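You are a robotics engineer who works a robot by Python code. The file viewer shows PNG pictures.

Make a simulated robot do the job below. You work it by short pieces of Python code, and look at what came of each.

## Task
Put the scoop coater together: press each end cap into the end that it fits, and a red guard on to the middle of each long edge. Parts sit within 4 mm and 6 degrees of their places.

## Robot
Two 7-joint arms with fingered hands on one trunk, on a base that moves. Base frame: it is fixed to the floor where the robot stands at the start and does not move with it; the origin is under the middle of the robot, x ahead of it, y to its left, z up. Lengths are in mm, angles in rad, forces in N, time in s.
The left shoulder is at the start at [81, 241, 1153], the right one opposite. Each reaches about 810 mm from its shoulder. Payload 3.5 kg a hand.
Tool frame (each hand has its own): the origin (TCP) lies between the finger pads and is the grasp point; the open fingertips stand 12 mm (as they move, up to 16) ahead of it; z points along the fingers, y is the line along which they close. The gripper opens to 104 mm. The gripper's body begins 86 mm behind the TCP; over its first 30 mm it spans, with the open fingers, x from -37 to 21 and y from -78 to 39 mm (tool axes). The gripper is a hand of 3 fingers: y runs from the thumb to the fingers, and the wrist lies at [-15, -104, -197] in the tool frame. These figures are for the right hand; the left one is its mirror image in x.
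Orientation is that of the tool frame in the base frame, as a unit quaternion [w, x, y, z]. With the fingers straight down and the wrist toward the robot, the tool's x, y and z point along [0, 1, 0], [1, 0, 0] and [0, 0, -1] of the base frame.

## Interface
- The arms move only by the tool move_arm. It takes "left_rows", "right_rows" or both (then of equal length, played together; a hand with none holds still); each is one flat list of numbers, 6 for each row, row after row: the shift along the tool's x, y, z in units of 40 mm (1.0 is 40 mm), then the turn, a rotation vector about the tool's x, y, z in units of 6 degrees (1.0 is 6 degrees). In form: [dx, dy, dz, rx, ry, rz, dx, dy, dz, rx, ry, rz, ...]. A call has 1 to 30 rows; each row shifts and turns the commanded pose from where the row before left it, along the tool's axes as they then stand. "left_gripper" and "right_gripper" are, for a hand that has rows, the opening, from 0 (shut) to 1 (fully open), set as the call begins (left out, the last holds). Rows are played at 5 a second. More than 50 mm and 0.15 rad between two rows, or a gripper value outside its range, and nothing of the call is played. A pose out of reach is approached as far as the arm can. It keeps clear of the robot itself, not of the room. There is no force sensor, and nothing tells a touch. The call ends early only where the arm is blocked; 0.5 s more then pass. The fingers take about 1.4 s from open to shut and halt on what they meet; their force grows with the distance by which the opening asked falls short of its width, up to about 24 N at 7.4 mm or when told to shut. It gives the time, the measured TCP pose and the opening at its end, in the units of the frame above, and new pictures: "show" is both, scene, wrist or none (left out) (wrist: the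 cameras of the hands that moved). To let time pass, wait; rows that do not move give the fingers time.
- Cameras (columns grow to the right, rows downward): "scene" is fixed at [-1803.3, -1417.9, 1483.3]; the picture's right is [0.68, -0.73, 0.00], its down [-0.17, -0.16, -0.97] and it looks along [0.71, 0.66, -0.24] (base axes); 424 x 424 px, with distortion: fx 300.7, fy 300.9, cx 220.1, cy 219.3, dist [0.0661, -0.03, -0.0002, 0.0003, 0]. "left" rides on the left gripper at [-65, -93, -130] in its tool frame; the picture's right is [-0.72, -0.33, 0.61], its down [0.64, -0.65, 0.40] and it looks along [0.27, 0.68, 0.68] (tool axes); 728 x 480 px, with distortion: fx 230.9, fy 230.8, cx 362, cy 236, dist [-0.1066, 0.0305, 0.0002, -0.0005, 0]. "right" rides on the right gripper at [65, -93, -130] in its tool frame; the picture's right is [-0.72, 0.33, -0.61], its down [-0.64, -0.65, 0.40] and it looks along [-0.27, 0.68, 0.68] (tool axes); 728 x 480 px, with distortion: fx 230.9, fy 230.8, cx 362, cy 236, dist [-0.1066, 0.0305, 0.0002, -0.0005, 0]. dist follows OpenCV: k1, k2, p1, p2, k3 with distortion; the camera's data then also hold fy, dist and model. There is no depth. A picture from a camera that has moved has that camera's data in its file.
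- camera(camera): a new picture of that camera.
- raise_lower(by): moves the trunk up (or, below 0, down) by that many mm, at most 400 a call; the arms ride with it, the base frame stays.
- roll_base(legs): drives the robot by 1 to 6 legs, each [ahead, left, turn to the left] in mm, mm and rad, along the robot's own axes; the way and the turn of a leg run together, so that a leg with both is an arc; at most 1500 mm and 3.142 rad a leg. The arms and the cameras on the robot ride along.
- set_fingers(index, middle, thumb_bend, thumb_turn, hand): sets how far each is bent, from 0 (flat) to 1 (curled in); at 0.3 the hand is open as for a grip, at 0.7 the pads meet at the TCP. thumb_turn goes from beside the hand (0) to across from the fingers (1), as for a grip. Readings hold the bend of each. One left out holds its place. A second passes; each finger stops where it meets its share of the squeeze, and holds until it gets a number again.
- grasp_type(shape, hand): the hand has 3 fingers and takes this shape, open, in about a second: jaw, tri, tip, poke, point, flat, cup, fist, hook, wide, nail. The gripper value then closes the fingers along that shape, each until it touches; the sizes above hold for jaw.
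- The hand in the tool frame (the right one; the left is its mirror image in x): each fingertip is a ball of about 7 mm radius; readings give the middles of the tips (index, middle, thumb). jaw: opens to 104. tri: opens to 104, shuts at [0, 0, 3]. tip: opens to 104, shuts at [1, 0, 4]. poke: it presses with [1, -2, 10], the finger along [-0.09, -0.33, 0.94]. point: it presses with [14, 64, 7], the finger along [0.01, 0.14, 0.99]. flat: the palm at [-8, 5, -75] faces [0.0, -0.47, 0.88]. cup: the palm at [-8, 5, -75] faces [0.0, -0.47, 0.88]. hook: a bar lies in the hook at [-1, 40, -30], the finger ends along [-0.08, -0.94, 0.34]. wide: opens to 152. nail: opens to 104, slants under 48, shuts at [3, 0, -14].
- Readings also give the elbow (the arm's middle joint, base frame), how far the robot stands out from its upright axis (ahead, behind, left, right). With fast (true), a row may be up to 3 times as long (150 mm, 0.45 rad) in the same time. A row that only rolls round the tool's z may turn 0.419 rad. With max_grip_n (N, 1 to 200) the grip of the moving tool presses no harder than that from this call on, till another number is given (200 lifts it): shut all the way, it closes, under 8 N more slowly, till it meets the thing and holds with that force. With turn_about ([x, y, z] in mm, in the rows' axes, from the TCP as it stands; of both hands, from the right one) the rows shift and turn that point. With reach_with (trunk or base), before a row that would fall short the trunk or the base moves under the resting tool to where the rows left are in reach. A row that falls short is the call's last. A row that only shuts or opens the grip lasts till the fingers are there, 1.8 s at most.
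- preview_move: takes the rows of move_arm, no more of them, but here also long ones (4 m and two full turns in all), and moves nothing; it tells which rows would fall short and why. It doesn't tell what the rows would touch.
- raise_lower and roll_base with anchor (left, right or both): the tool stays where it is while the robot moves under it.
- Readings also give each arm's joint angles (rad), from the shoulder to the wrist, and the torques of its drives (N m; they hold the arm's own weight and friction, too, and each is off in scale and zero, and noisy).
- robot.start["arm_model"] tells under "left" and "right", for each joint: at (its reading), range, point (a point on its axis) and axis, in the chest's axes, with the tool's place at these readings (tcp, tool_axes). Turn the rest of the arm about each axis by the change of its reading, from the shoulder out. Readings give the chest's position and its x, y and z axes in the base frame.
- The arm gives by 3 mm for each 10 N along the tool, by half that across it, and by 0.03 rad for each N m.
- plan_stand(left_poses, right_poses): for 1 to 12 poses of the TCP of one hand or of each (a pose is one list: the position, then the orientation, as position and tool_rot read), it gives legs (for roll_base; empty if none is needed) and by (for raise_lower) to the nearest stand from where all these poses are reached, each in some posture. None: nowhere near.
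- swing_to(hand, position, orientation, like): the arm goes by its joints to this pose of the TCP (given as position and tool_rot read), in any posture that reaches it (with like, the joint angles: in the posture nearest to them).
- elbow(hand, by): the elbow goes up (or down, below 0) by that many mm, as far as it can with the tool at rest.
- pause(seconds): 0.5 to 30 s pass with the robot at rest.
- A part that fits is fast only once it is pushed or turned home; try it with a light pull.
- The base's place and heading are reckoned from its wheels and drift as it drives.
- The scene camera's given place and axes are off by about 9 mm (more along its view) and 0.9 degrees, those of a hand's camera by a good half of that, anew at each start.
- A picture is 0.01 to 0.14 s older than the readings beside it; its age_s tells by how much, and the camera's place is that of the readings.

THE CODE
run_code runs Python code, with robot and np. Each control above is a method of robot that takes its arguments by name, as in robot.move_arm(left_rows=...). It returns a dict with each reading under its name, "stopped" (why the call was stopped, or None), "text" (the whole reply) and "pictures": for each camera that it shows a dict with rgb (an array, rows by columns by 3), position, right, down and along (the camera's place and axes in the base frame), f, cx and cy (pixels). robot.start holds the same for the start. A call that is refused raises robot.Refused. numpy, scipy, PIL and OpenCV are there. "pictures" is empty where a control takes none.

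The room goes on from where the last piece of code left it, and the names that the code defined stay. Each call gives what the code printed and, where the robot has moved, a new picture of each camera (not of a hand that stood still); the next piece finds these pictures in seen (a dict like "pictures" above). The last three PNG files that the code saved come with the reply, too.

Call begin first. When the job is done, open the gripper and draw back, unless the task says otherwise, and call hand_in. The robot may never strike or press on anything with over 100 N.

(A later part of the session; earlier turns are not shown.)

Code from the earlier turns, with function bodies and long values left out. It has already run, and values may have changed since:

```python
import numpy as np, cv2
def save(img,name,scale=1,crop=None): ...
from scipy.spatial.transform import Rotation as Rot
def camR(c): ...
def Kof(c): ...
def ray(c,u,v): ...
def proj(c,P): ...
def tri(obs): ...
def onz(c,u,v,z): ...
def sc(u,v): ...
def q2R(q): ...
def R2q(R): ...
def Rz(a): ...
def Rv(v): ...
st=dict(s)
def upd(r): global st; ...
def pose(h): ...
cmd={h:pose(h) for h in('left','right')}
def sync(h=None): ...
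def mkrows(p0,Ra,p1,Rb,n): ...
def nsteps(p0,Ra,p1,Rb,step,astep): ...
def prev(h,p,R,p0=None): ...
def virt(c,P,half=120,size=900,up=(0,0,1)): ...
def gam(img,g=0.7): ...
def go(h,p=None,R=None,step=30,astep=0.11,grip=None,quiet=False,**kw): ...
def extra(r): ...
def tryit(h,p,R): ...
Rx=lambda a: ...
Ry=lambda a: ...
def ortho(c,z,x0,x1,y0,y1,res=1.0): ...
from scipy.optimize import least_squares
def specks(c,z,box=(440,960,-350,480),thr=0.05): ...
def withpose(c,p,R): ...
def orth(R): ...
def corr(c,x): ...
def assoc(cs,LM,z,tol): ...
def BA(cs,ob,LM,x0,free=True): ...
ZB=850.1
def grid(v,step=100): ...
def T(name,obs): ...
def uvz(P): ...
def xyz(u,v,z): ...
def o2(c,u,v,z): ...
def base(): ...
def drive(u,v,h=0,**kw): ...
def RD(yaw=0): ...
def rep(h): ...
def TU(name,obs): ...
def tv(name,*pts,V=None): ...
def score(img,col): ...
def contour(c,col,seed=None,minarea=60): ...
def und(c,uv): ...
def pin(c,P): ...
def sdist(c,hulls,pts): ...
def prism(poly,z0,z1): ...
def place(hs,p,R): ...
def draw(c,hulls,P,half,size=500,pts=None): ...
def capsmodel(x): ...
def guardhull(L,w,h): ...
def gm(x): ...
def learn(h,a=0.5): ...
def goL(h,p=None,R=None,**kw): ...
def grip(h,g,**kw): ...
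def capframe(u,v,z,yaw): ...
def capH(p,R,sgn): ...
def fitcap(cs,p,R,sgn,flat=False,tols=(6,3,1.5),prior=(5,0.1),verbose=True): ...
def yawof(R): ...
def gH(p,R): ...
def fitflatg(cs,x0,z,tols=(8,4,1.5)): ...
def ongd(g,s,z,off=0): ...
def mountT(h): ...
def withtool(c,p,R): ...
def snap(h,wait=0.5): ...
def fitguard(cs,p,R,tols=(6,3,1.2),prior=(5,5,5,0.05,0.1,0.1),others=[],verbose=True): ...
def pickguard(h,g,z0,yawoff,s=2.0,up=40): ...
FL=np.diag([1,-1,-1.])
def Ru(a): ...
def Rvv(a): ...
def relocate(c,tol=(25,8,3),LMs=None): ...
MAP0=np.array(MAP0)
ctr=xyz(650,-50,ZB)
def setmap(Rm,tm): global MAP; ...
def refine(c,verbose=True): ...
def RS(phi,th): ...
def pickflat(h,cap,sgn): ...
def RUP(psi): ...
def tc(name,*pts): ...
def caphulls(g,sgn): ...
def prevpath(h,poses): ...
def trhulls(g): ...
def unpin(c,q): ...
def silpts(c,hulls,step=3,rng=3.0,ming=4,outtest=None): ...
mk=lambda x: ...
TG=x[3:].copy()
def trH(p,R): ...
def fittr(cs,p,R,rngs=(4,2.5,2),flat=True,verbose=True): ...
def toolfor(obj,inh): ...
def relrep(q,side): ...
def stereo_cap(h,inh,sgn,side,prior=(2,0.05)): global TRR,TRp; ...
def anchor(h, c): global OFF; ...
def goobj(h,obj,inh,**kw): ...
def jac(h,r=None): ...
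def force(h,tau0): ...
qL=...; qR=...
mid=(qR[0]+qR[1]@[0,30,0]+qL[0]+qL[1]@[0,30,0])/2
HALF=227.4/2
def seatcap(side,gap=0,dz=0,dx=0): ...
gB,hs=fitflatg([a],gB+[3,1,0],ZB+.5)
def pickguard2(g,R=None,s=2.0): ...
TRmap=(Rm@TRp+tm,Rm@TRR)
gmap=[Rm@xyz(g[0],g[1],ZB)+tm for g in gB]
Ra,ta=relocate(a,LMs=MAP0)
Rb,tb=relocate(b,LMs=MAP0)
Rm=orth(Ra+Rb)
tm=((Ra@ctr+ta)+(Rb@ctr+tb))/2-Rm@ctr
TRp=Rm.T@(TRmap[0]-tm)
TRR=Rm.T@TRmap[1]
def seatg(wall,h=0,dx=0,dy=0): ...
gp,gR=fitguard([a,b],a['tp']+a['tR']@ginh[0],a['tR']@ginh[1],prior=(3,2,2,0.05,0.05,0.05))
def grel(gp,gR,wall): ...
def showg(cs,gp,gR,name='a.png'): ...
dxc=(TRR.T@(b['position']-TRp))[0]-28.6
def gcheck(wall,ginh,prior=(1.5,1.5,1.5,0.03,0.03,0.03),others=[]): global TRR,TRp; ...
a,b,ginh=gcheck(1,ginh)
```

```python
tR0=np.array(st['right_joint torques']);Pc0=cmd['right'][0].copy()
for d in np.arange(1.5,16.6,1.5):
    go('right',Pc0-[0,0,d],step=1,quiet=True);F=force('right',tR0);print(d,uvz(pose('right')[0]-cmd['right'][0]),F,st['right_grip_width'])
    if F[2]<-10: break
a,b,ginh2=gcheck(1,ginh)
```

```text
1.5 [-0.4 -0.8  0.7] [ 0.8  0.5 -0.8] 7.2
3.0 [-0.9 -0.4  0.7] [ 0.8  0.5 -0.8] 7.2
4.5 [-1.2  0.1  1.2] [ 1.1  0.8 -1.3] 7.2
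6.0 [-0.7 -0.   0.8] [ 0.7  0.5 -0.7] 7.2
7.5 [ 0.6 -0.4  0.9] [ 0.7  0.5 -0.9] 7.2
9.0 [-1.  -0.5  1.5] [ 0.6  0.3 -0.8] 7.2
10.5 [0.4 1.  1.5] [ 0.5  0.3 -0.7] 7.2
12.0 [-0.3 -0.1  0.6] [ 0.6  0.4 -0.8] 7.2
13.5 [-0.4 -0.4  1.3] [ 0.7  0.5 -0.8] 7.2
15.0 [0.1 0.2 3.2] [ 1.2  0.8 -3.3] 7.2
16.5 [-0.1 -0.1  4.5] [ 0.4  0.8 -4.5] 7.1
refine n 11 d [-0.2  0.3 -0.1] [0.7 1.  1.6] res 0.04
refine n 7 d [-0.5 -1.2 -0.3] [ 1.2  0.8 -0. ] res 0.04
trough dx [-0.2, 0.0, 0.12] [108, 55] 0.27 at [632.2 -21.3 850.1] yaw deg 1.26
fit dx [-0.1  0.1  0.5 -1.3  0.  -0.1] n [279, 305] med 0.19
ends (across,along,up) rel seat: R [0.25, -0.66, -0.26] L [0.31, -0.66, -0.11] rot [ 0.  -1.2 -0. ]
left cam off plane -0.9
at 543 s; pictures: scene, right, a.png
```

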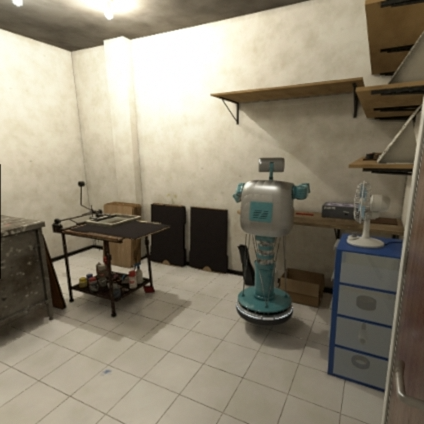

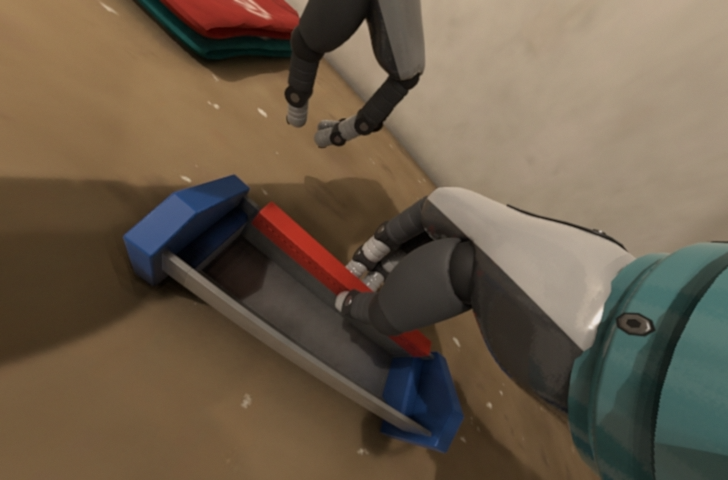

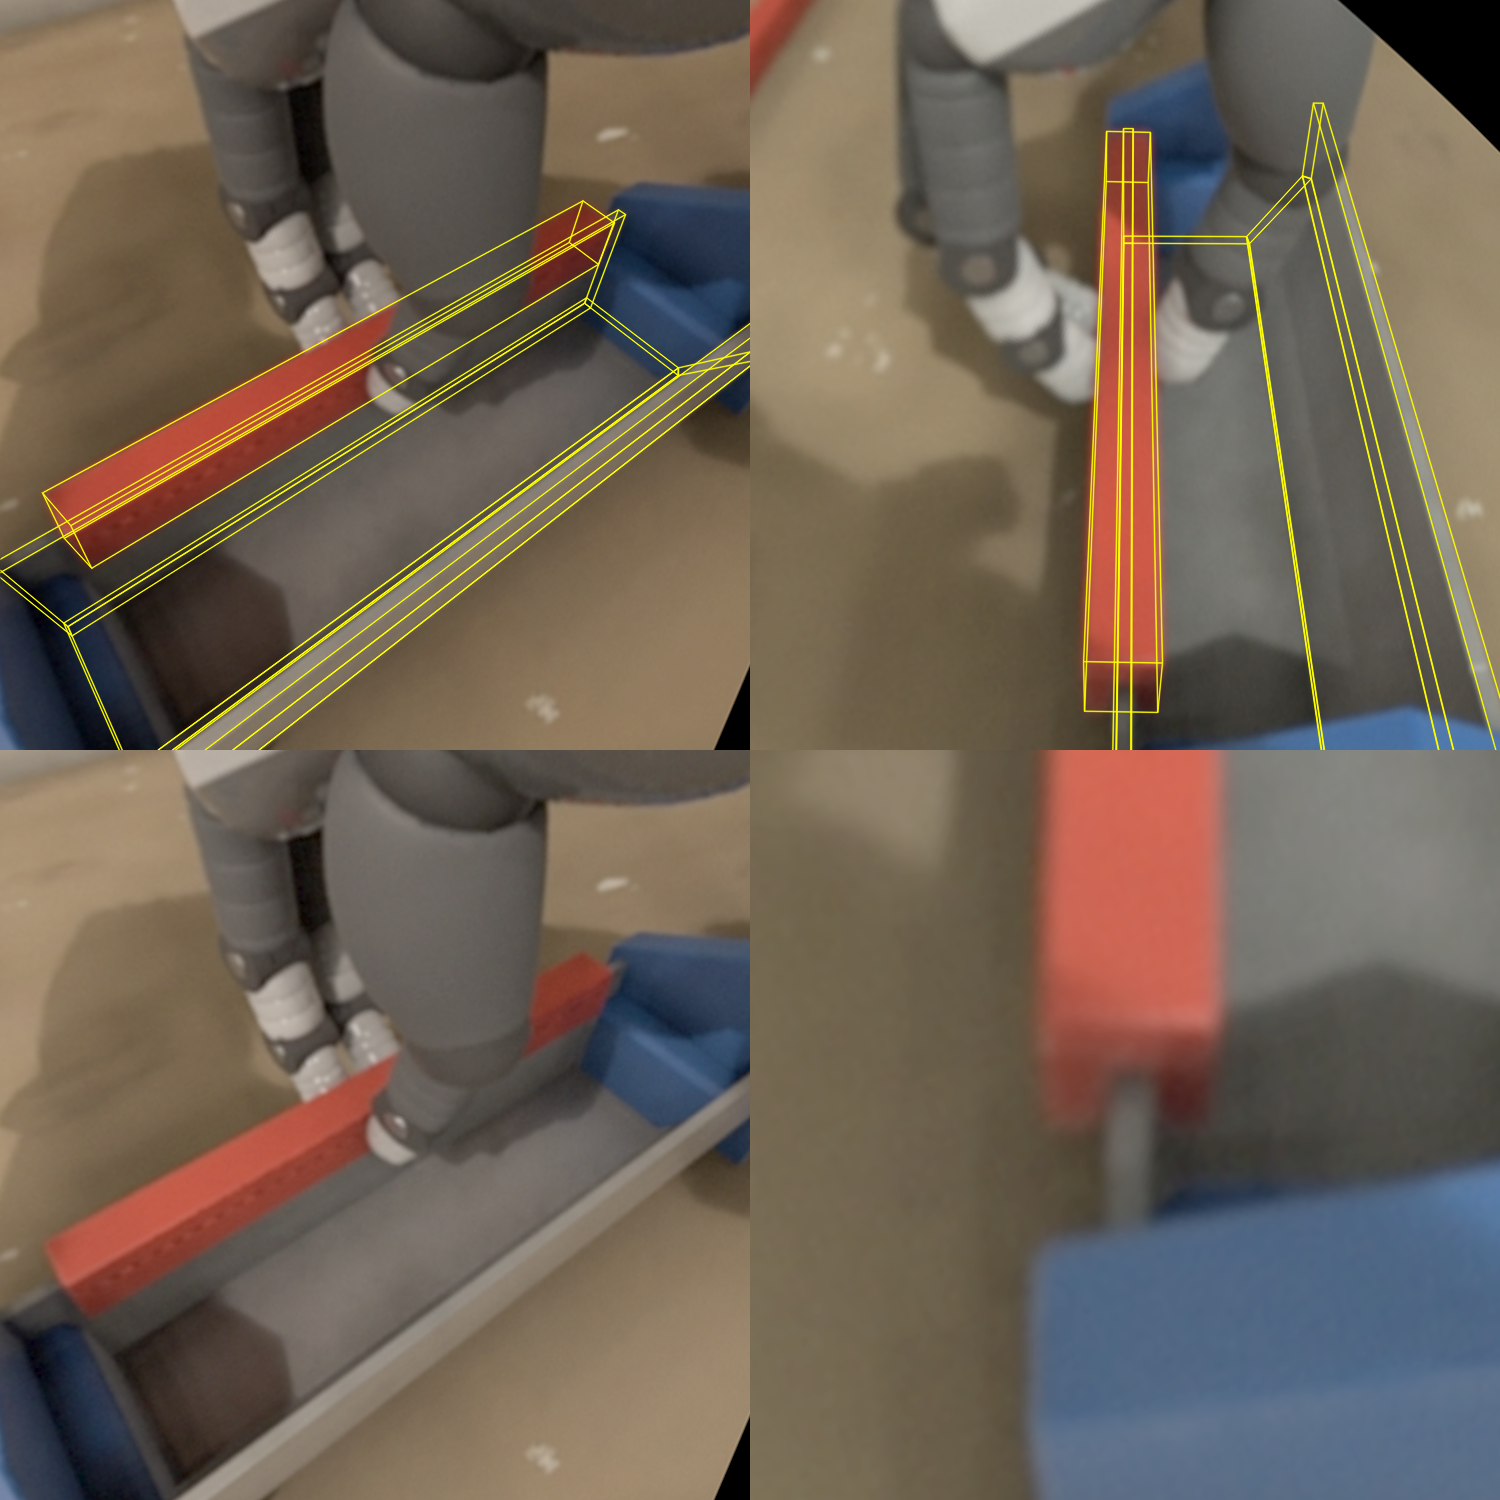

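```python
for d in np.arange(18,28,1.5):
    go('right',Pc0-[0,0,d],step=1,quiet=True);F=force('right',tR0);print(d,uvz(pose('right')[0]-cmd['right'][0]),F,st['right_grip_width'],st['right_fingertips'])
    if F[2]<-14.5: break
a,b,ginh2=gcheck(1,ginh2);b_press=b
for d in(16,13,11,9,7.5):
    go('right',Pc0-[0,0,d],step=1.5,quiet=True);F=force('right',tR0);print(d,uvz(pose('right')[0]-cmd['right'][0]),F,st['right_grip_width'])
a,b,ginh3=gcheck(1,ginh2);b_pull=b
E=seatg(1)[0]+TRR@[0,85,5]
save(np.hstack([grid(virt(k,E,30,700)) for k in(b_press,b_pull)]),'b.png')
```

```text
18.0 [0.1 0.1 5.7] [ 1.9  1.9 -9.3] 7.1 [[5.5, 11.3, 2.3], [-10.8, 11.0, 3.9], [-0.6, -11.5, 3.2]]
19.5 [-0.7 -0.9  8.2] [  2.4   2.1 -11.3] 7.2 [[5.5, 11.3, 2.3], [-10.8, 11.0, 3.9], [-0.6, -11.5, 3.2]]
21.0 [-0.7 -0.8  9.5] [  2.8   2.5 -13.1] 7.2 [[5.5, 11.3, 2.3], [-10.9, 11.5, 2.1], [-0.6, -11.5, 3.2]]
22.5 [-0.7 -0.8 10.8] [  3.2   2.7 -14.9] 7.4 [[5.5, 11.3, 2.3], [-10.9, 11.5, 2.1], [-0.6, -11.5, 3.2]]
refine n 10 d [ 0.2  0.7 -0.9] [0.2 0.4 1. ] res 0.06
refine n 7 d [-0.6 -1.   0.7] [ 0.4  0.7 -0.6] res 0.07
trough dx [0.06, 0.0, 0.07] [111, 55] 0.17 at [632.3 -21.3 850.1] yaw deg 1.3
fit dx [-0.2  0.2  0.9  0.3  0.3  0.1] n [280, 309] med 0.18
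ends (across,along,up) rel seat: R [0.22, -0.57, -0.06] L [0.41, -0.57, 0.07] rot [ 0.  -1.4 -0.1]
left cam off plane -1.6
16 [-0.7 -0.9  5.2] [-1.3 -0.4 -1.7] 7.2
13 [ 0.1 -1.6  0.8] [-0.9 -0.6  2.1] 7.1
11 [-1.5  0.4  0.6] [-0.3 -0.5  2.6] 7.2
9 [-0.6 -0.2  1.6] [-0.4 -0.5  2.8] 6.9
7.5 [-1.4 -0.7  0.8] [-0.7 -0.6  3. ] 6.8
refine n 12 d [1.2 0.9 0.3] [-0.1 -1.3  0.8] res 0.08
refine n 7 d [-0.4 -0.8  0.2] [ 0.4  0.9 -0.3] res 0.05
trough dx [0.4, -0.0, -0.38] [57, 20] 0.86 at [632.7 -21.2 850.1] yaw deg 1.08
fit dx [ 0.2  0.7 -1.1 -3.7 -0.8  1.4] n [276, 299] med 0.3
ends (across,along,up) rel seat: R [1.02, -0.03, 5.17] L [-1.76, -0.06, 6.01] rot [ 0.3 -3.3  0.9]
left cam off plane -1.3
at 550 s; pictures: scene, right, a.png, b.png
```

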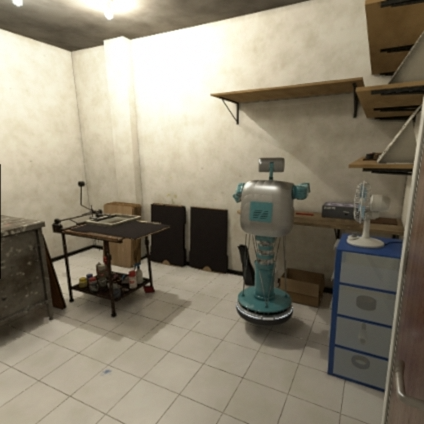

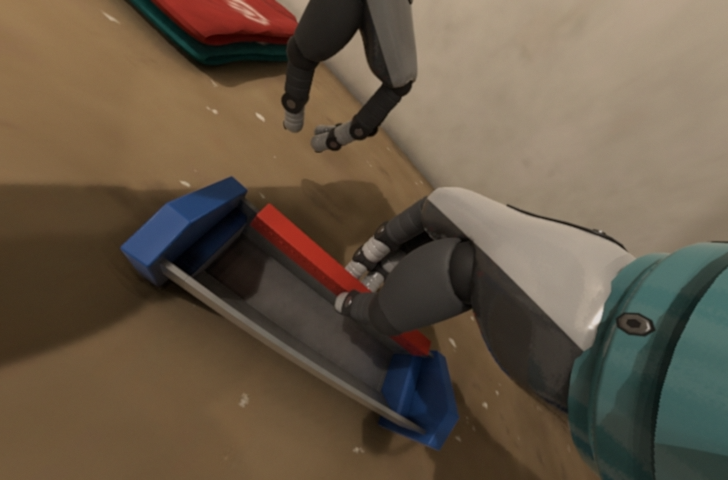

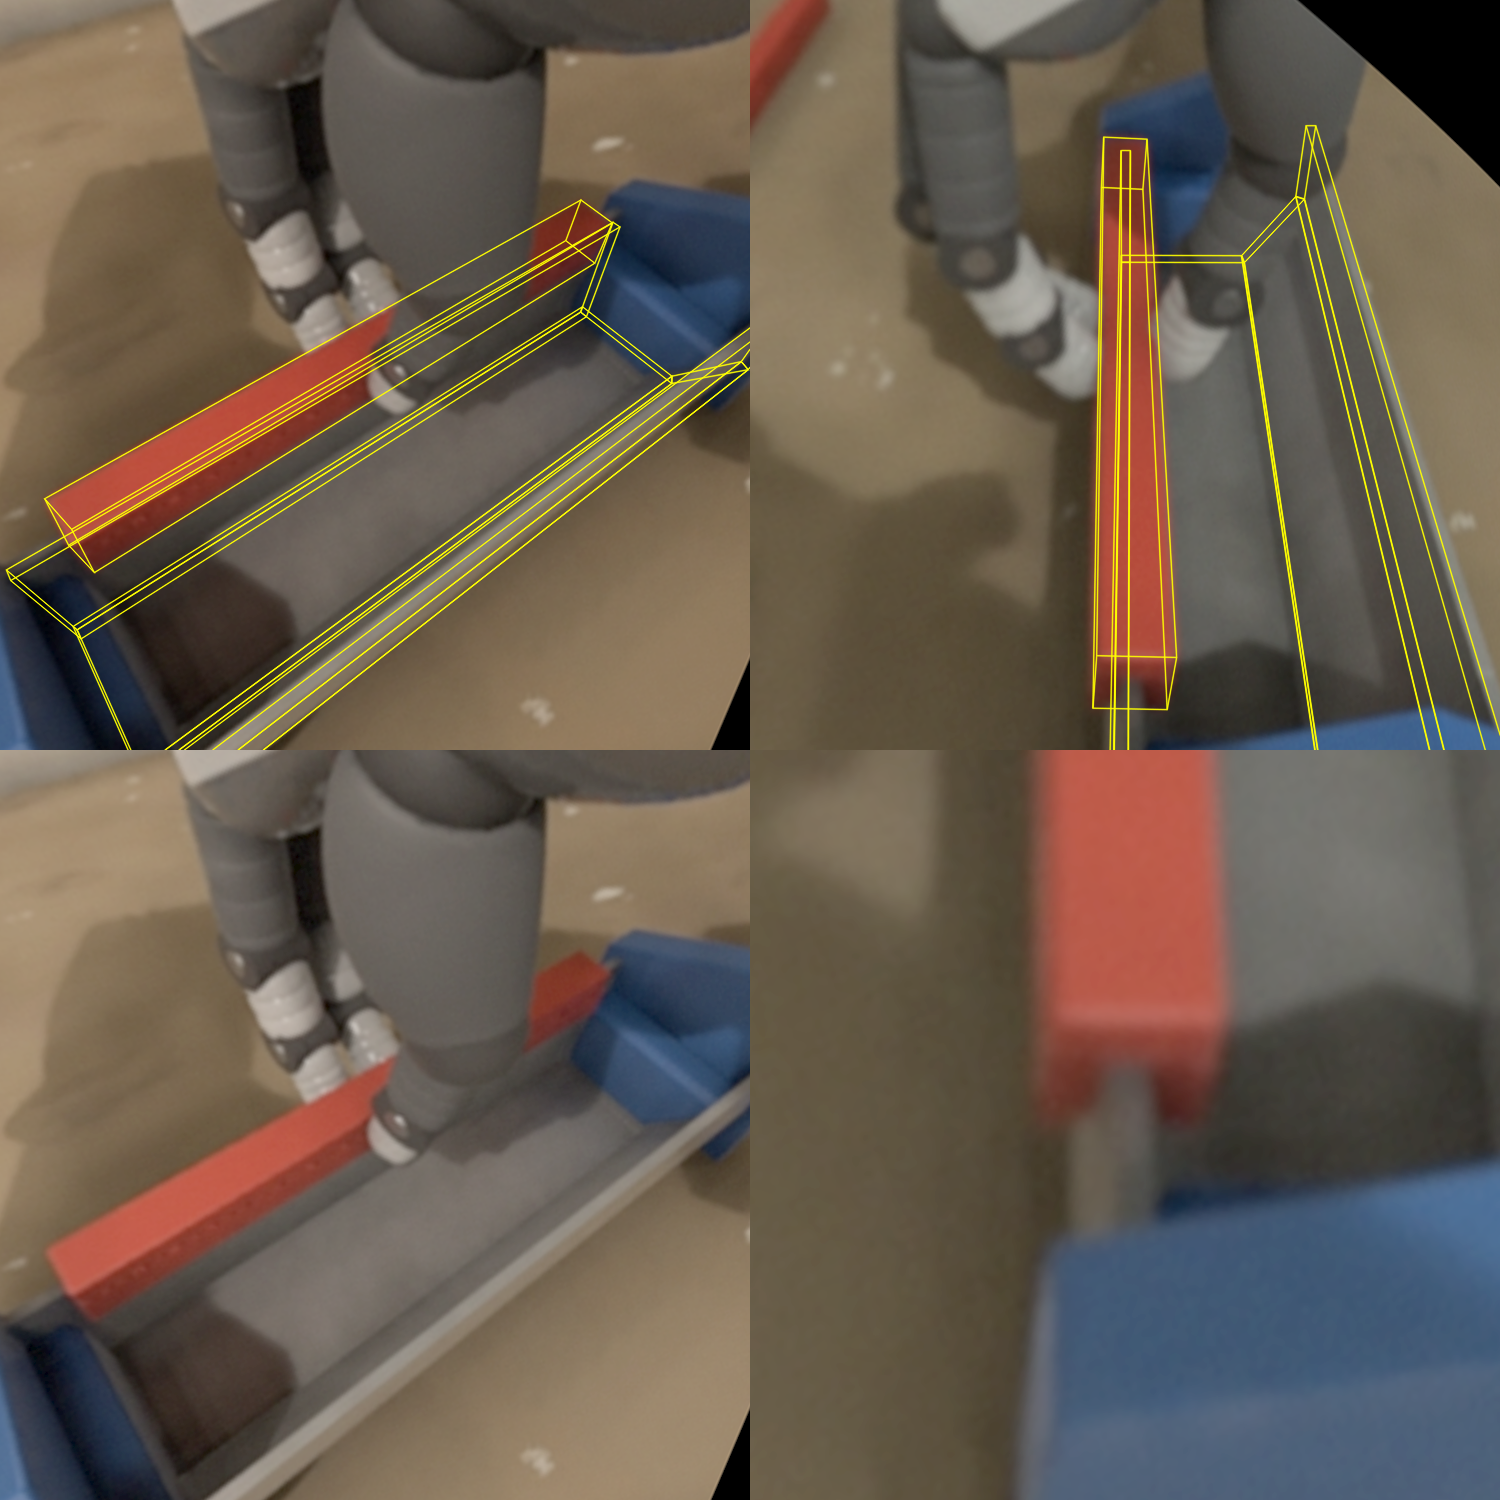

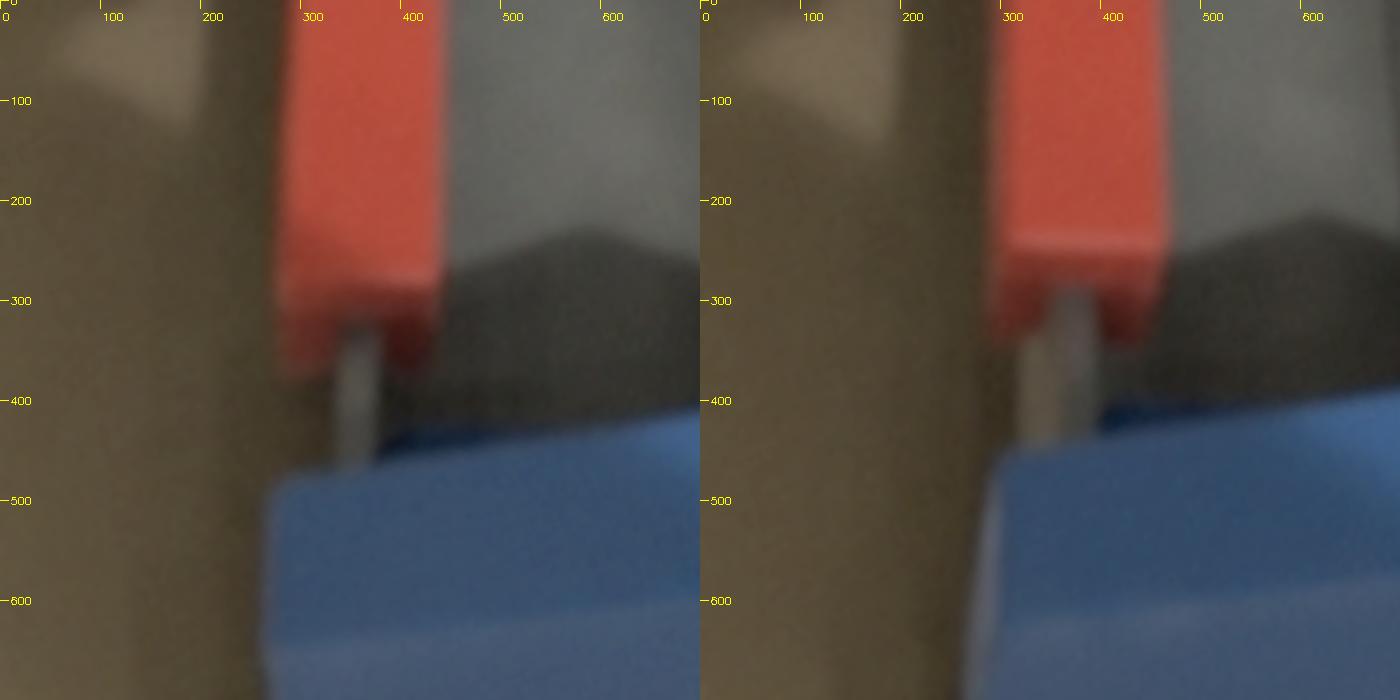

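```python
go('right',Pc0-[0,0,14],step=1)
grip('right',0.28,max_grip_n=200)
go('right',cmd['right'][0]+[0,0,30],step=6)
goL('right',cmd['right'][0]+[0,0,45],step=15)
a=refine(snap('right'));b=refine(snap('left',0))
def fitall(cs,walls):
    """trough pose from its own edges and both caps"""
    global TRp,TRR
    TRp,TRR=fittr(cs,TRp,TRR,rngs=(5,3,2))
    pts=[und(c,contour(c,'blue')) for c in cs];p0,R0_=TRp.copy(),TRR.copy()
    def mk(x):
        global TRp,TRR
        TRp=p0+R0_@[x[0],x[1],0];TRR=R0_@Rz(x[2]*.01)
        return capH(*seatcap(-1),1)+capH(*seatcap(1),-1)
    x=np.zeros(3)
    for tol in(5,2,1.2):
        hs=mk(x);use=[q[np.abs(sdist(c,hs,q))<tol] for c,q in zip(cs,pts)]
        so=least_squares(lambda x:np.concatenate([sdist(c,mk(x),q) for c,q in zip(cs,use)]+[x*0.1]),x,loss='cauchy',f_scale=0.4);x=so.x
    print('caps say dx',x.round(2).tolist(),[len(u) for u in use]);mk([x[0]/2,x[1],x[2]/2])
    out={}
    for w in walls:
        out[w]=fitguard(cs,*seatg(w),prior=(3,2,2,0.03,0.03,0.03),tols=(4,2,1.2));grel(*out[w],w)
    return out
o=fitall([a,b],[1])
g1p=Rm.T@(gmap[0]-tm);g=np.r_[uvz(g1p)[:2],gB[0,2]]
goL('right',xyz(800,-260,960),RD(0),step=25)
prevpath('right',[(ongd(g,2,ZB+13),RD(0))])
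a=pickguard2(g)
gp,gR=fitguard([a],a['tp']+a['tR']@[-2,0,14],a['tR']@FL,prior=(5,1,2,0.05,0.1,0.1))
ginh=(a['tR'].T@(gp-a['tp']),a['tR'].T@gR);print(ginh[0],np.degrees(Rot.from_matrix(FL@ginh[1]).as_rotvec()))
save(draw(a,gH(gp,gR),gp,110,750),'a.png')
```

```text
right uvz [661.1 -19.1 898.5] err [-0.7 -0.   2.6] ang [ 0.   0.2 -0.1] w 6.8 elb [ 512. -306. 1147.] q [1.75, -0.03, -1.76, 1.49, -2.21, 1.37, -1.54]
right grip 26.7 [[6.4, 22.3, 3.9], [-12.4, 21.3, 4.0], [-0.4, -22.8, 2.6]] []
right uvz [660.7 -19.2 926.3] err [-1.1 -0.1  0.4] ang [ 0.   0.2 -0.1] w 26.6 elb [ 513. -311. 1162.] q [1.8, -0.02, -1.72, 1.51, -2.16, 1.4, -1.57]
right uvz [659.2 -20.2 972.2] err [-2.6 -1.1  1.3] ang [ 0.   0.2 -0.1] w 26.6 elb [ 512. -310. 1190.] q [1.87, -0.01, -1.66, 1.52, -2.08, 1.46, -1.61]
refine n 14 d [ 1.   0.4 -0. ] [ 0.2 -1.3  0.1] res 0.04
refine n 10 d [-0.4 -0.7  0.1] [-0.3  0.9 -1.1] res 0.06
trough dx [0.01, 0.0, 1.56] [113, 62] 0.16 at [632.7 -21.2 850.1] yaw deg 1.98
caps say dx [-0.06, -0.38, 0.18] [265, 512]
fit dx [-0.4  0.1  0.3 -2.  -0.3 -0. ] n [267, 306] med 0.2
ends (across,along,up) rel seat: R [0.02, -0.35, 0.08] L [0.07, -0.35, 0.6] rot [ 0.2 -1.1 -0. ]
right uvz [ 801.6 -259.8  961.1] err [1.6 0.2 1.1] ang [ 0.1 -0.2 -0. ] w 26.6 elb [ 491. -463. 1171.] q [1.82, 0.5, -1.68, 1.35, -2.02, 1.12, -2.16]
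2 every row is in reach
right fingertips at the last pose, as now bent (base frame): [[887.0, 1.0, 860.0], [892.0, -16.0, 861.0], [847.0, -17.0, 861.0]]
right uvz [ 829.4 -254.8  895.8] err [-0.3  1.   0.7] ang [ 0.  0. -0.] w 30.9 elb [ 499. -433. 1134.] q [1.7, 0.39, -1.7, 1.13, -2.06, 0.97, -2.21]
refine n 7 d [0.1 1.  0.5] [-1.4 -0.3 -0.5] res 0.09
[[829.77, -257.85, 157.27]] [227] 0.45
right uvz [ 831.  -256.1  878. ] err [ 0.5 -0.2  1.9] ang [-0.  -0.2 -0.1] w 30.9 elb [ 500. -429. 1125.] q [1.67, 0.38, -1.71, 1.1, -2.08, 0.94, -2.2]
right uvz [ 829.5 -255.6  864.3] err [-1.   0.2  1.2] ang [-0.1 -0.1  0.3] w 30.9 elb [ 503. -430. 1119.] q [1.64, 0.38, -1.72, 1.09, -2.09, 0.91, -2.2]
right grip 20.6 [[6.5, 14.7, 3.1], [-10.2, 16.7, 3.3], [0.0, -12.1, 1.9]] []
right grip 13.2 [[6.6, 16.9, 4.5], [-10.9, 10.0, 5.3], [0.4, -16.6, 3.0]] []
right grip 9.3 [[5.6, 10.6, 3.0], [-11.4, 8.6, 4.0], [-0.3, -11.4, 1.9]] []
right uvz [ 828.8 -255.9  870.5] err [-1.7 -0.1  0.4] ang [-0.1 -0.1  0.3] w 8.4 elb [ 501. -429. 1122.] q [1.66, 0.38, -1.72, 1.1, -2.08, 0.92, -2.21]
right uvz [ 829.1 -255.9  951.9] err [-0.7 -0.1  1.8] ang [-0.1 -0.1  0.3] w 8.3 elb [ 499. -439. 1164.] q [1.79, 0.41, -1.66, 1.16, -1.98, 1.06, -2.27]
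[[5.6, 10.6, 3.0], [-12.0, 8.9, 4.0], [-0.3, -11.4, 1.9]]
fit dx [ -1.3   1.5  -1.4  -1.1   0.2 -13.8] n [277] med 0.09
[-3.3 -1.4 15.4] [-0.6  0.1 -7.9]
at 571 s; pictures: scene, right, a.png
```

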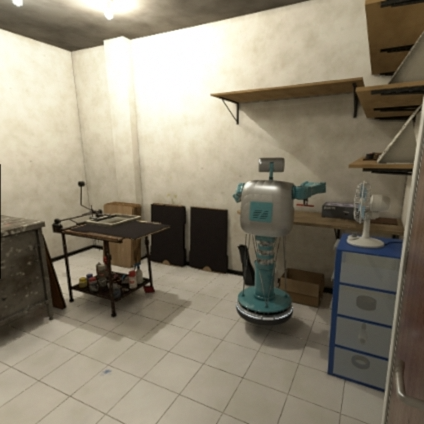

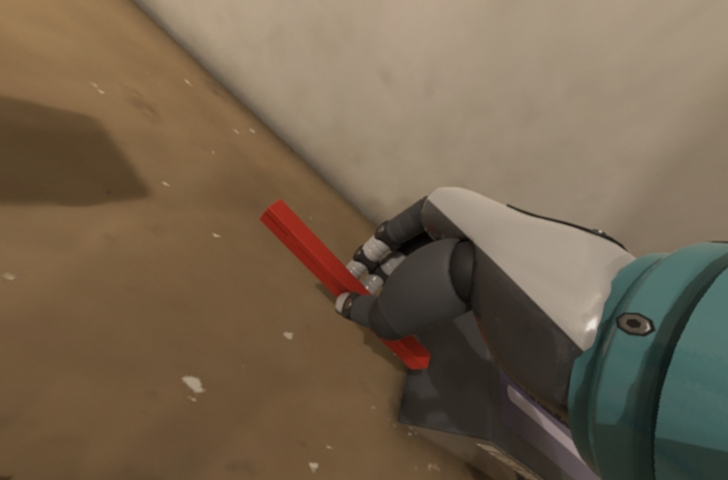

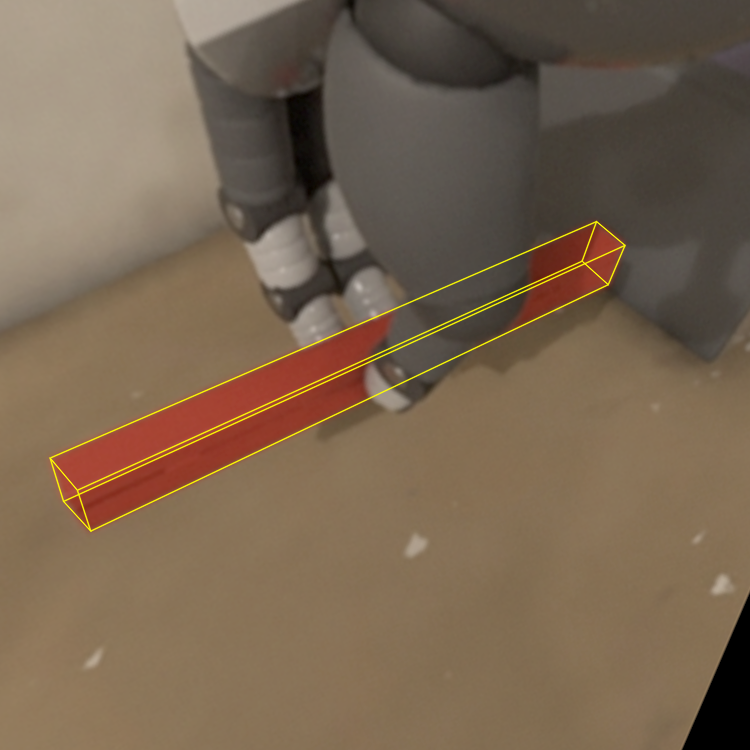

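```python
goL('left',TRp+TRR@[-28.6+91,122,75],RD(np.radians(-65)),step=15)
goL('right',xyz(720,-180,965),RD(0),step=25)
goL('right',*toolfor(seatg(-1,55),ginh),step=20)
goL('right',*toolfor(seatg(-1,28),ginh),step=8)
G1=gH(*seatg(1))
a,b,ginh=gcheck(-1,ginh,prior=(3,2,2,0.05,0.05,0.05))
```

```text
left uvz [689.9 103.1 926.3] err [-0.8  0.6  1.2] ang [ 0.  -0.1 -0.3] w 9.1 elb [ 425.  327. 1039.] q [1.17, 0.75, -0.78, 1.57, 1.47, -1.35, -0.54]
right uvz [ 718.9 -180.5  965. ] err [-1.1 -0.5  0. ] ang [-0.  -0.3  0.4] w 8.3 elb [ 496. -446. 1181.] q [1.86, 0.45, -1.68, 1.69, -2.11, 1.31, -1.81]
right uvz [605.5 -17.9 963.3] err [0.5 1.2 0.9] ang [-0.3 -0.   0. ] w 7.9 elb [ 518. -331. 1186.] q [1.86, 0.05, -1.65, 1.76, -2.11, 1.47, -1.55]
right uvz [606.5 -19.3 935.8] err [ 1.5 -0.2  0.4] ang [-0.3 -0.   0. ] w 8.6 elb [ 517. -329. 1172.] q [1.82, 0.05, -1.7, 1.76, -2.16, 1.44, -1.52]
refine n 12 d [0.1 0.9 0.2] [ 1.2 -0.2  0.1] res 0.07
refine n 7 d [ 0.1 -0.4 -0.2] [-0.7  0.1 -2. ] res 0.07
trough dx [-0.24, 0.0, -0.12] [108, 14] 0.12 at [632.4 -21.6 850.1] yaw deg 1.96
fit dx [ 0.1  0.6  0.8  4.9 -2.2  5.2] n [249, 266] med 0.19
ends (across,along,up) rel seat: R [4.92, 1.05, 27.14] L [-4.12, 0.77, 30.89] rot [1.2 2.7 3.1]
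left cam off plane 2.2
at 578 s; pictures: scene, right, left, a.png
```

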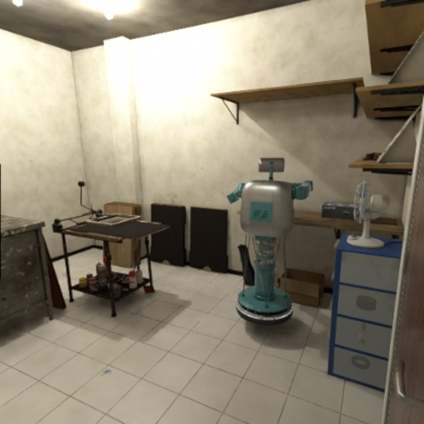

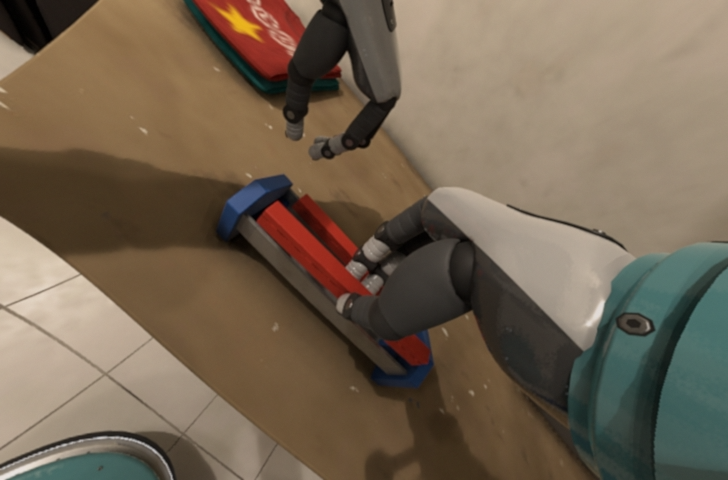

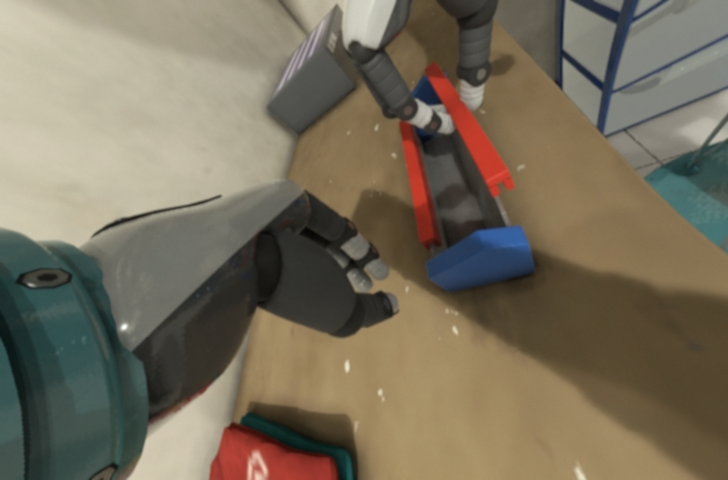

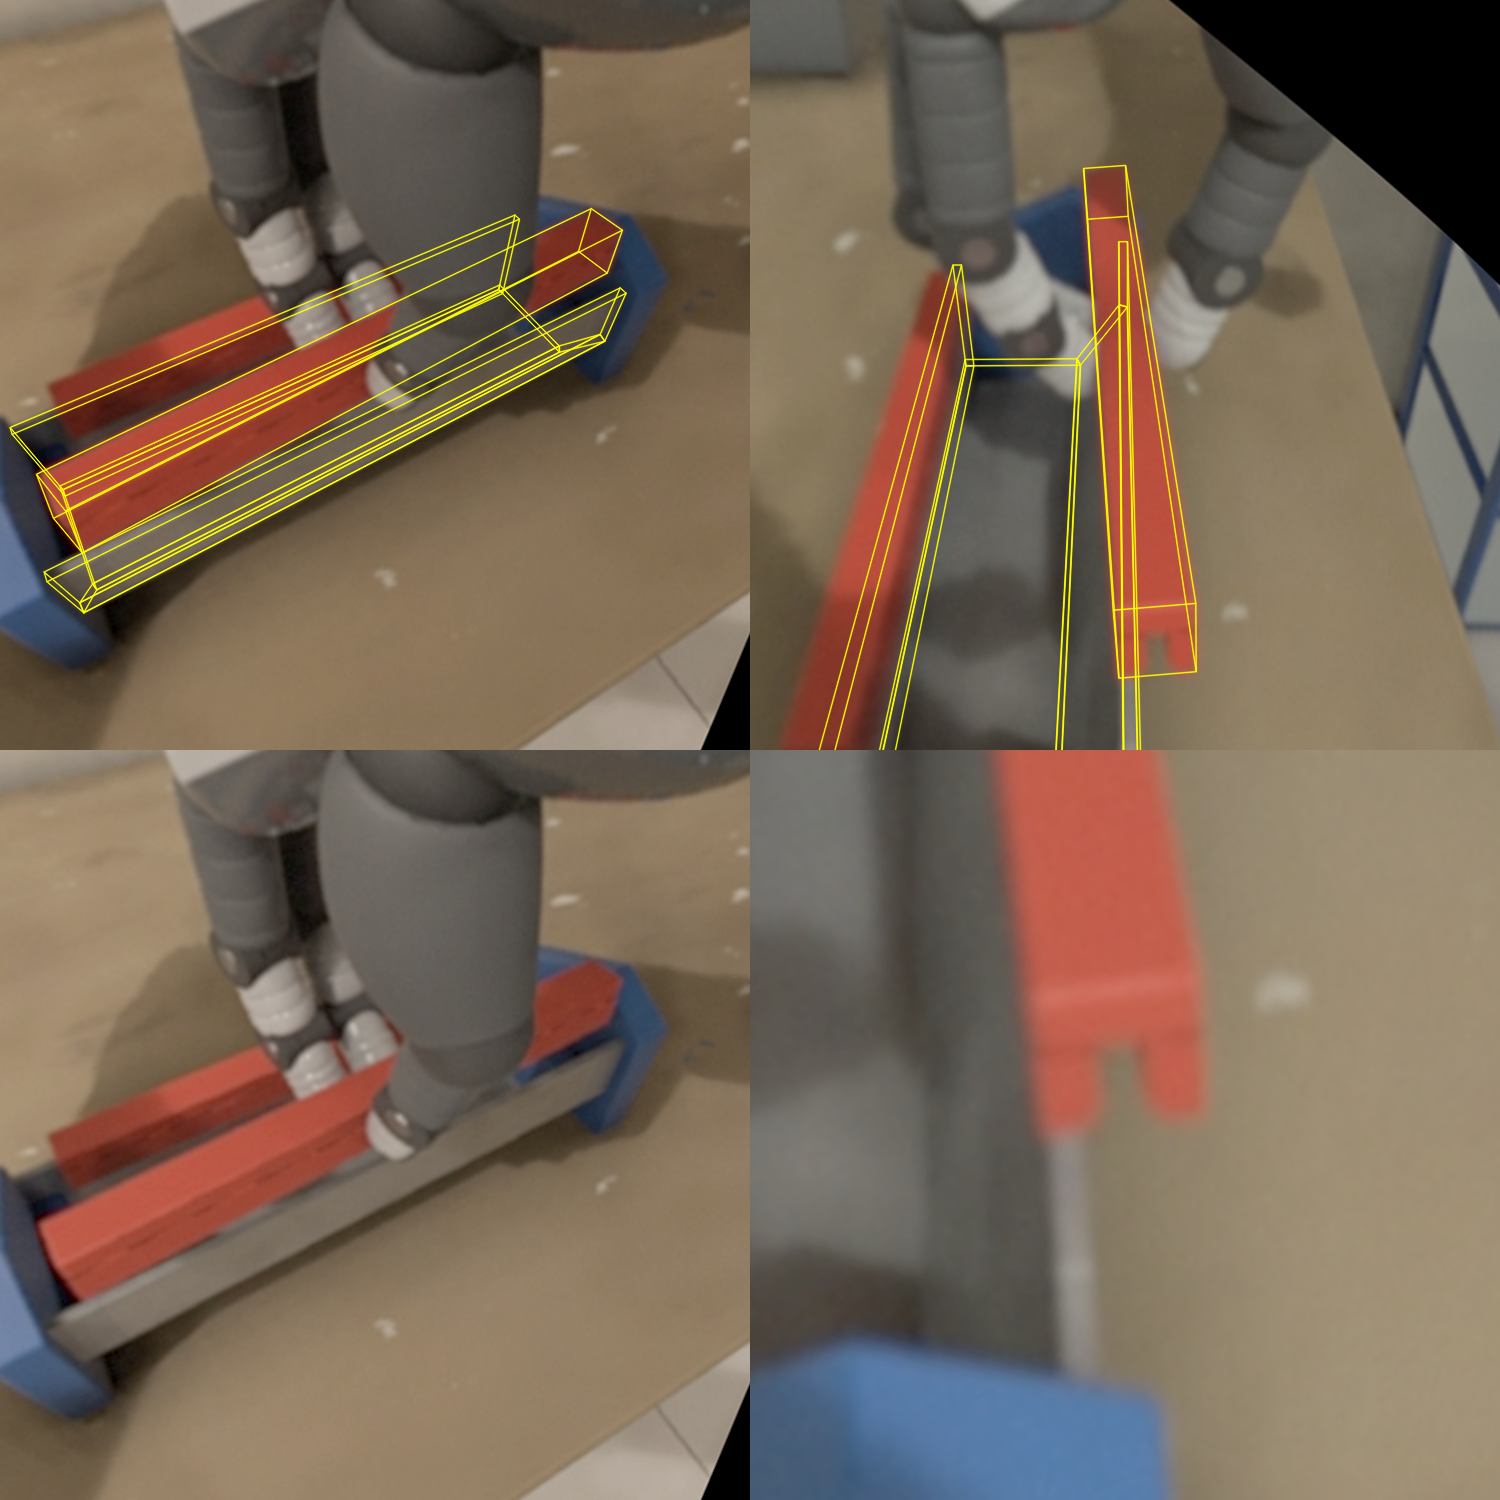

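```python
anchor('right',a)
goobj('right',seatg(-1,18),ginh,step=3,astep=0.015)
upd(robot.pause(seconds=2))
a,b,ginh=gcheck(-1,ginh)
anchor('right',a)
goobj('right',seatg(-1,12.5),ginh,step=2,astep=0.01)
upd(robot.pause(seconds=1))
a,b,ginh=gcheck(-1,ginh)
```

```text
right uvz [604.2 -19.5 924.2] err [-0.5  0.5 -0.4] ang [ 0.3 -0.1 -0.2] w 8.6 elb [ 517. -319. 1165.] q [1.8, 0.01, -1.73, 1.77, -2.22, 1.49, -1.43]
refine n 14 d [ 0.4  1.1 -0.2] [0.5 1.6 0.1] res 0.08
refine n 6 d [-0.1 -0.6  0.2] [-0.1  0.5 -0.6] res 0.03
trough dx [-0.12, -0.0, -0.02] [109, 12] 0.03 at [632.3 -21.6 850.1] yaw deg 1.95
fit dx [ 0.1  0.1 -0.  -1.7  0.8 -2.2] n [286, 291] med 0.18
ends (across,along,up) rel seat: R [-2.28, -0.13, 17.69] L [1.92, -0.18, 17.74] rot [ 0.  -0.9 -1.4]
left cam off plane 2.0
right uvz [605.6 -19.  920.1] err [0.6 0.8 0.8] ang [ 0.2 -0.2 -0.5] w 8.0 elb [ 513. -318. 1163.] q [1.8, 0.02, -1.74, 1.76, -2.22, 1.46, -1.46]
refine n 12 d [ 0.5  0.1 -0.1] [ 1.9 -0.1  1.8] res 0.1
refine n 4 d [-0.1 -0.6  0.1] [ 0.1 -0.  -0.9] res 0.03
trough dx [0.09, -0.0, 0.03] [109, 10] 0.12 at [632.4 -21.6 850.1] yaw deg 1.97
fit dx [-0.1 -0.2 -0.1 -1.2 -0.1  0.7] n [280, 284] med 0.15
ends (across,along,up) rel seat: R [0.65, -0.34, 13.52] L [-0.12, -0.34, 13.1] rot [-0.1 -0.8  0.3]
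left cam off plane 1.9
at 584 s; pictures: scene, right, a.png
```

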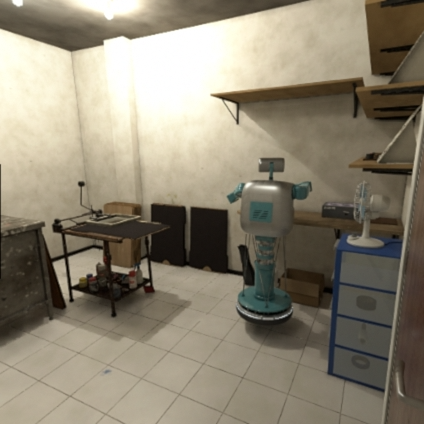

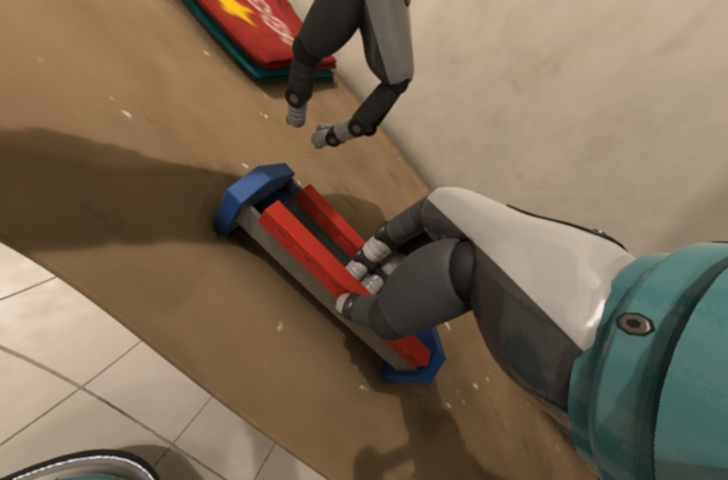

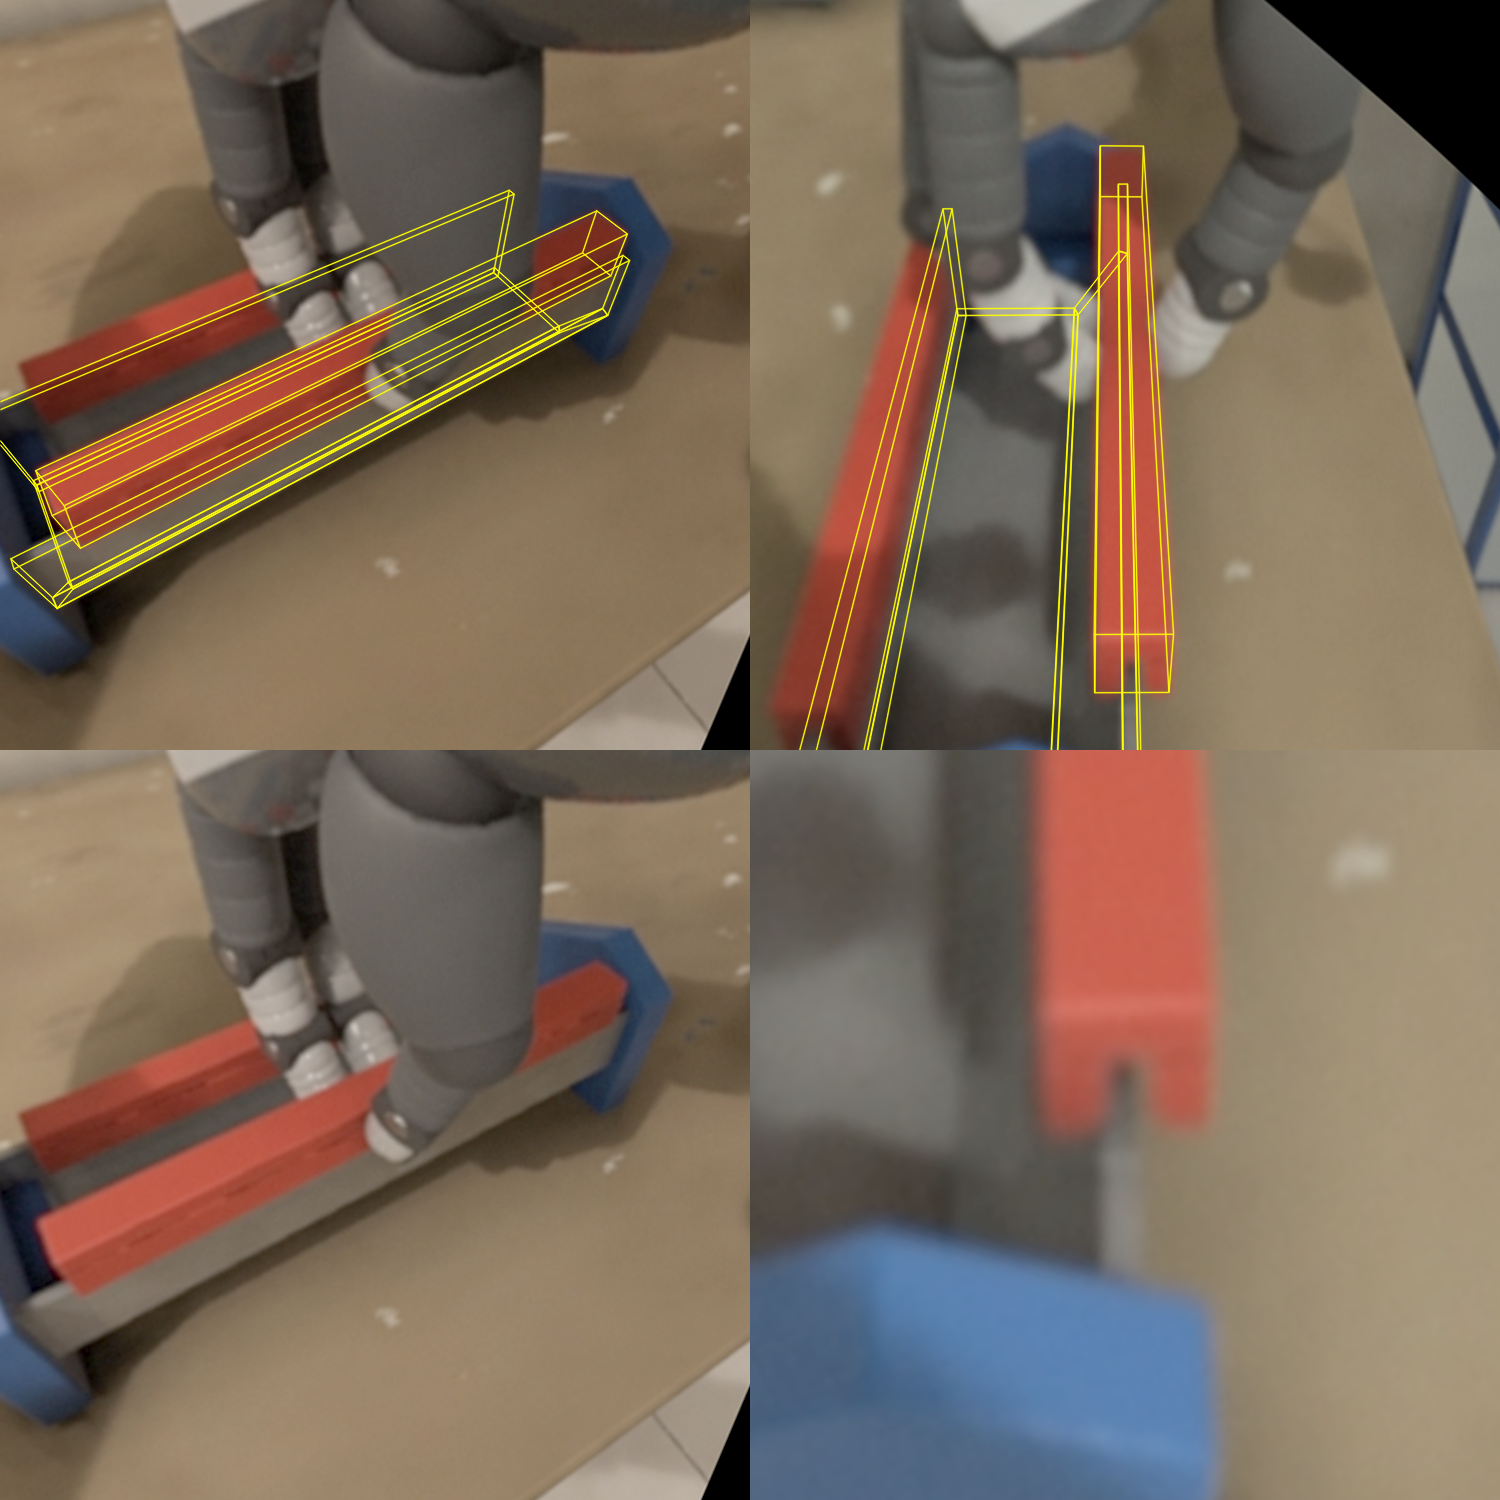

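```python
tR0=np.array(st['right_joint torques']);Pc0=cmd['right'][0].copy()
for d in np.arange(1.5,19.6,1.5):
    go('right',Pc0-[0,0,d],step=1,quiet=True);F=force('right',tR0);print(d,uvz(pose('right')[0]-cmd['right'][0]),F,st['right_grip_width'])
    if F[2]<-4: break
a,b,ginh2=gcheck(-1,ginh)
```

```text
1.5 [ 1.6  0.1 -0.1] [ 0.4  0.4 -0.8] 8.0
3.0 [1.  0.1 0.8] [ 0.7  0.6 -0.8] 8.0
4.5 [ 0.1 -0.5  0.3] [-0.1  0.1 -0. ] 8.0
6.0 [ 0.1 -0.8  0.9] [ 0.6  0.5 -0.9] 8.0
7.5 [-0.8  0.4  1.9] [ 0.3  0.4 -0.7] 8.0
9.0 [-0.1  0.   1.6] [ 0.5  0.6 -0.9] 8.0
10.5 [0.7 0.6 0.8] [-0.7 -0.4  0.7] 8.0
12.0 [-0.3 -0.4  1.2] [ 0.4  0.5 -0.8] 8.0
13.5 [0.6 0.1 1.3] [ 0.5  0.6 -0.8] 8.0
15.0 [-0.1  0.3  1.5] [ 0.3  0.4 -0.8] 8.0
16.5 [-0.   0.4  2.8] [-0.4 -0.  -1.9] 8.0
18.0 [0.  0.3 4. ] [ 1.8  2.  -7.8] 8.1
refine n 12 d [ 0.3  0.1 -0. ] [-0.  -0.5  1.1] res 0.1
refine n 4 d [-0.2 -0.5 -0. ] [ 0.1  0.2 -0.8] res 0.02
trough dx [-0.19, -0.0, 0.03] [99, 5] 0.13 at [632.2 -21.6 850.1] yaw deg 1.98
fit dx [-0.3  0.1  0.8 -0.2 -0.2 -0. ] n [286, 282] med 0.17
ends (across,along,up) rel seat: R [0.79, -0.75, -0.64] L [0.14, -0.75, -0.54] rot [ 0.  -1.1  0.2]
left cam off plane 1.6
at 592 s; pictures: scene, right, a.png
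```

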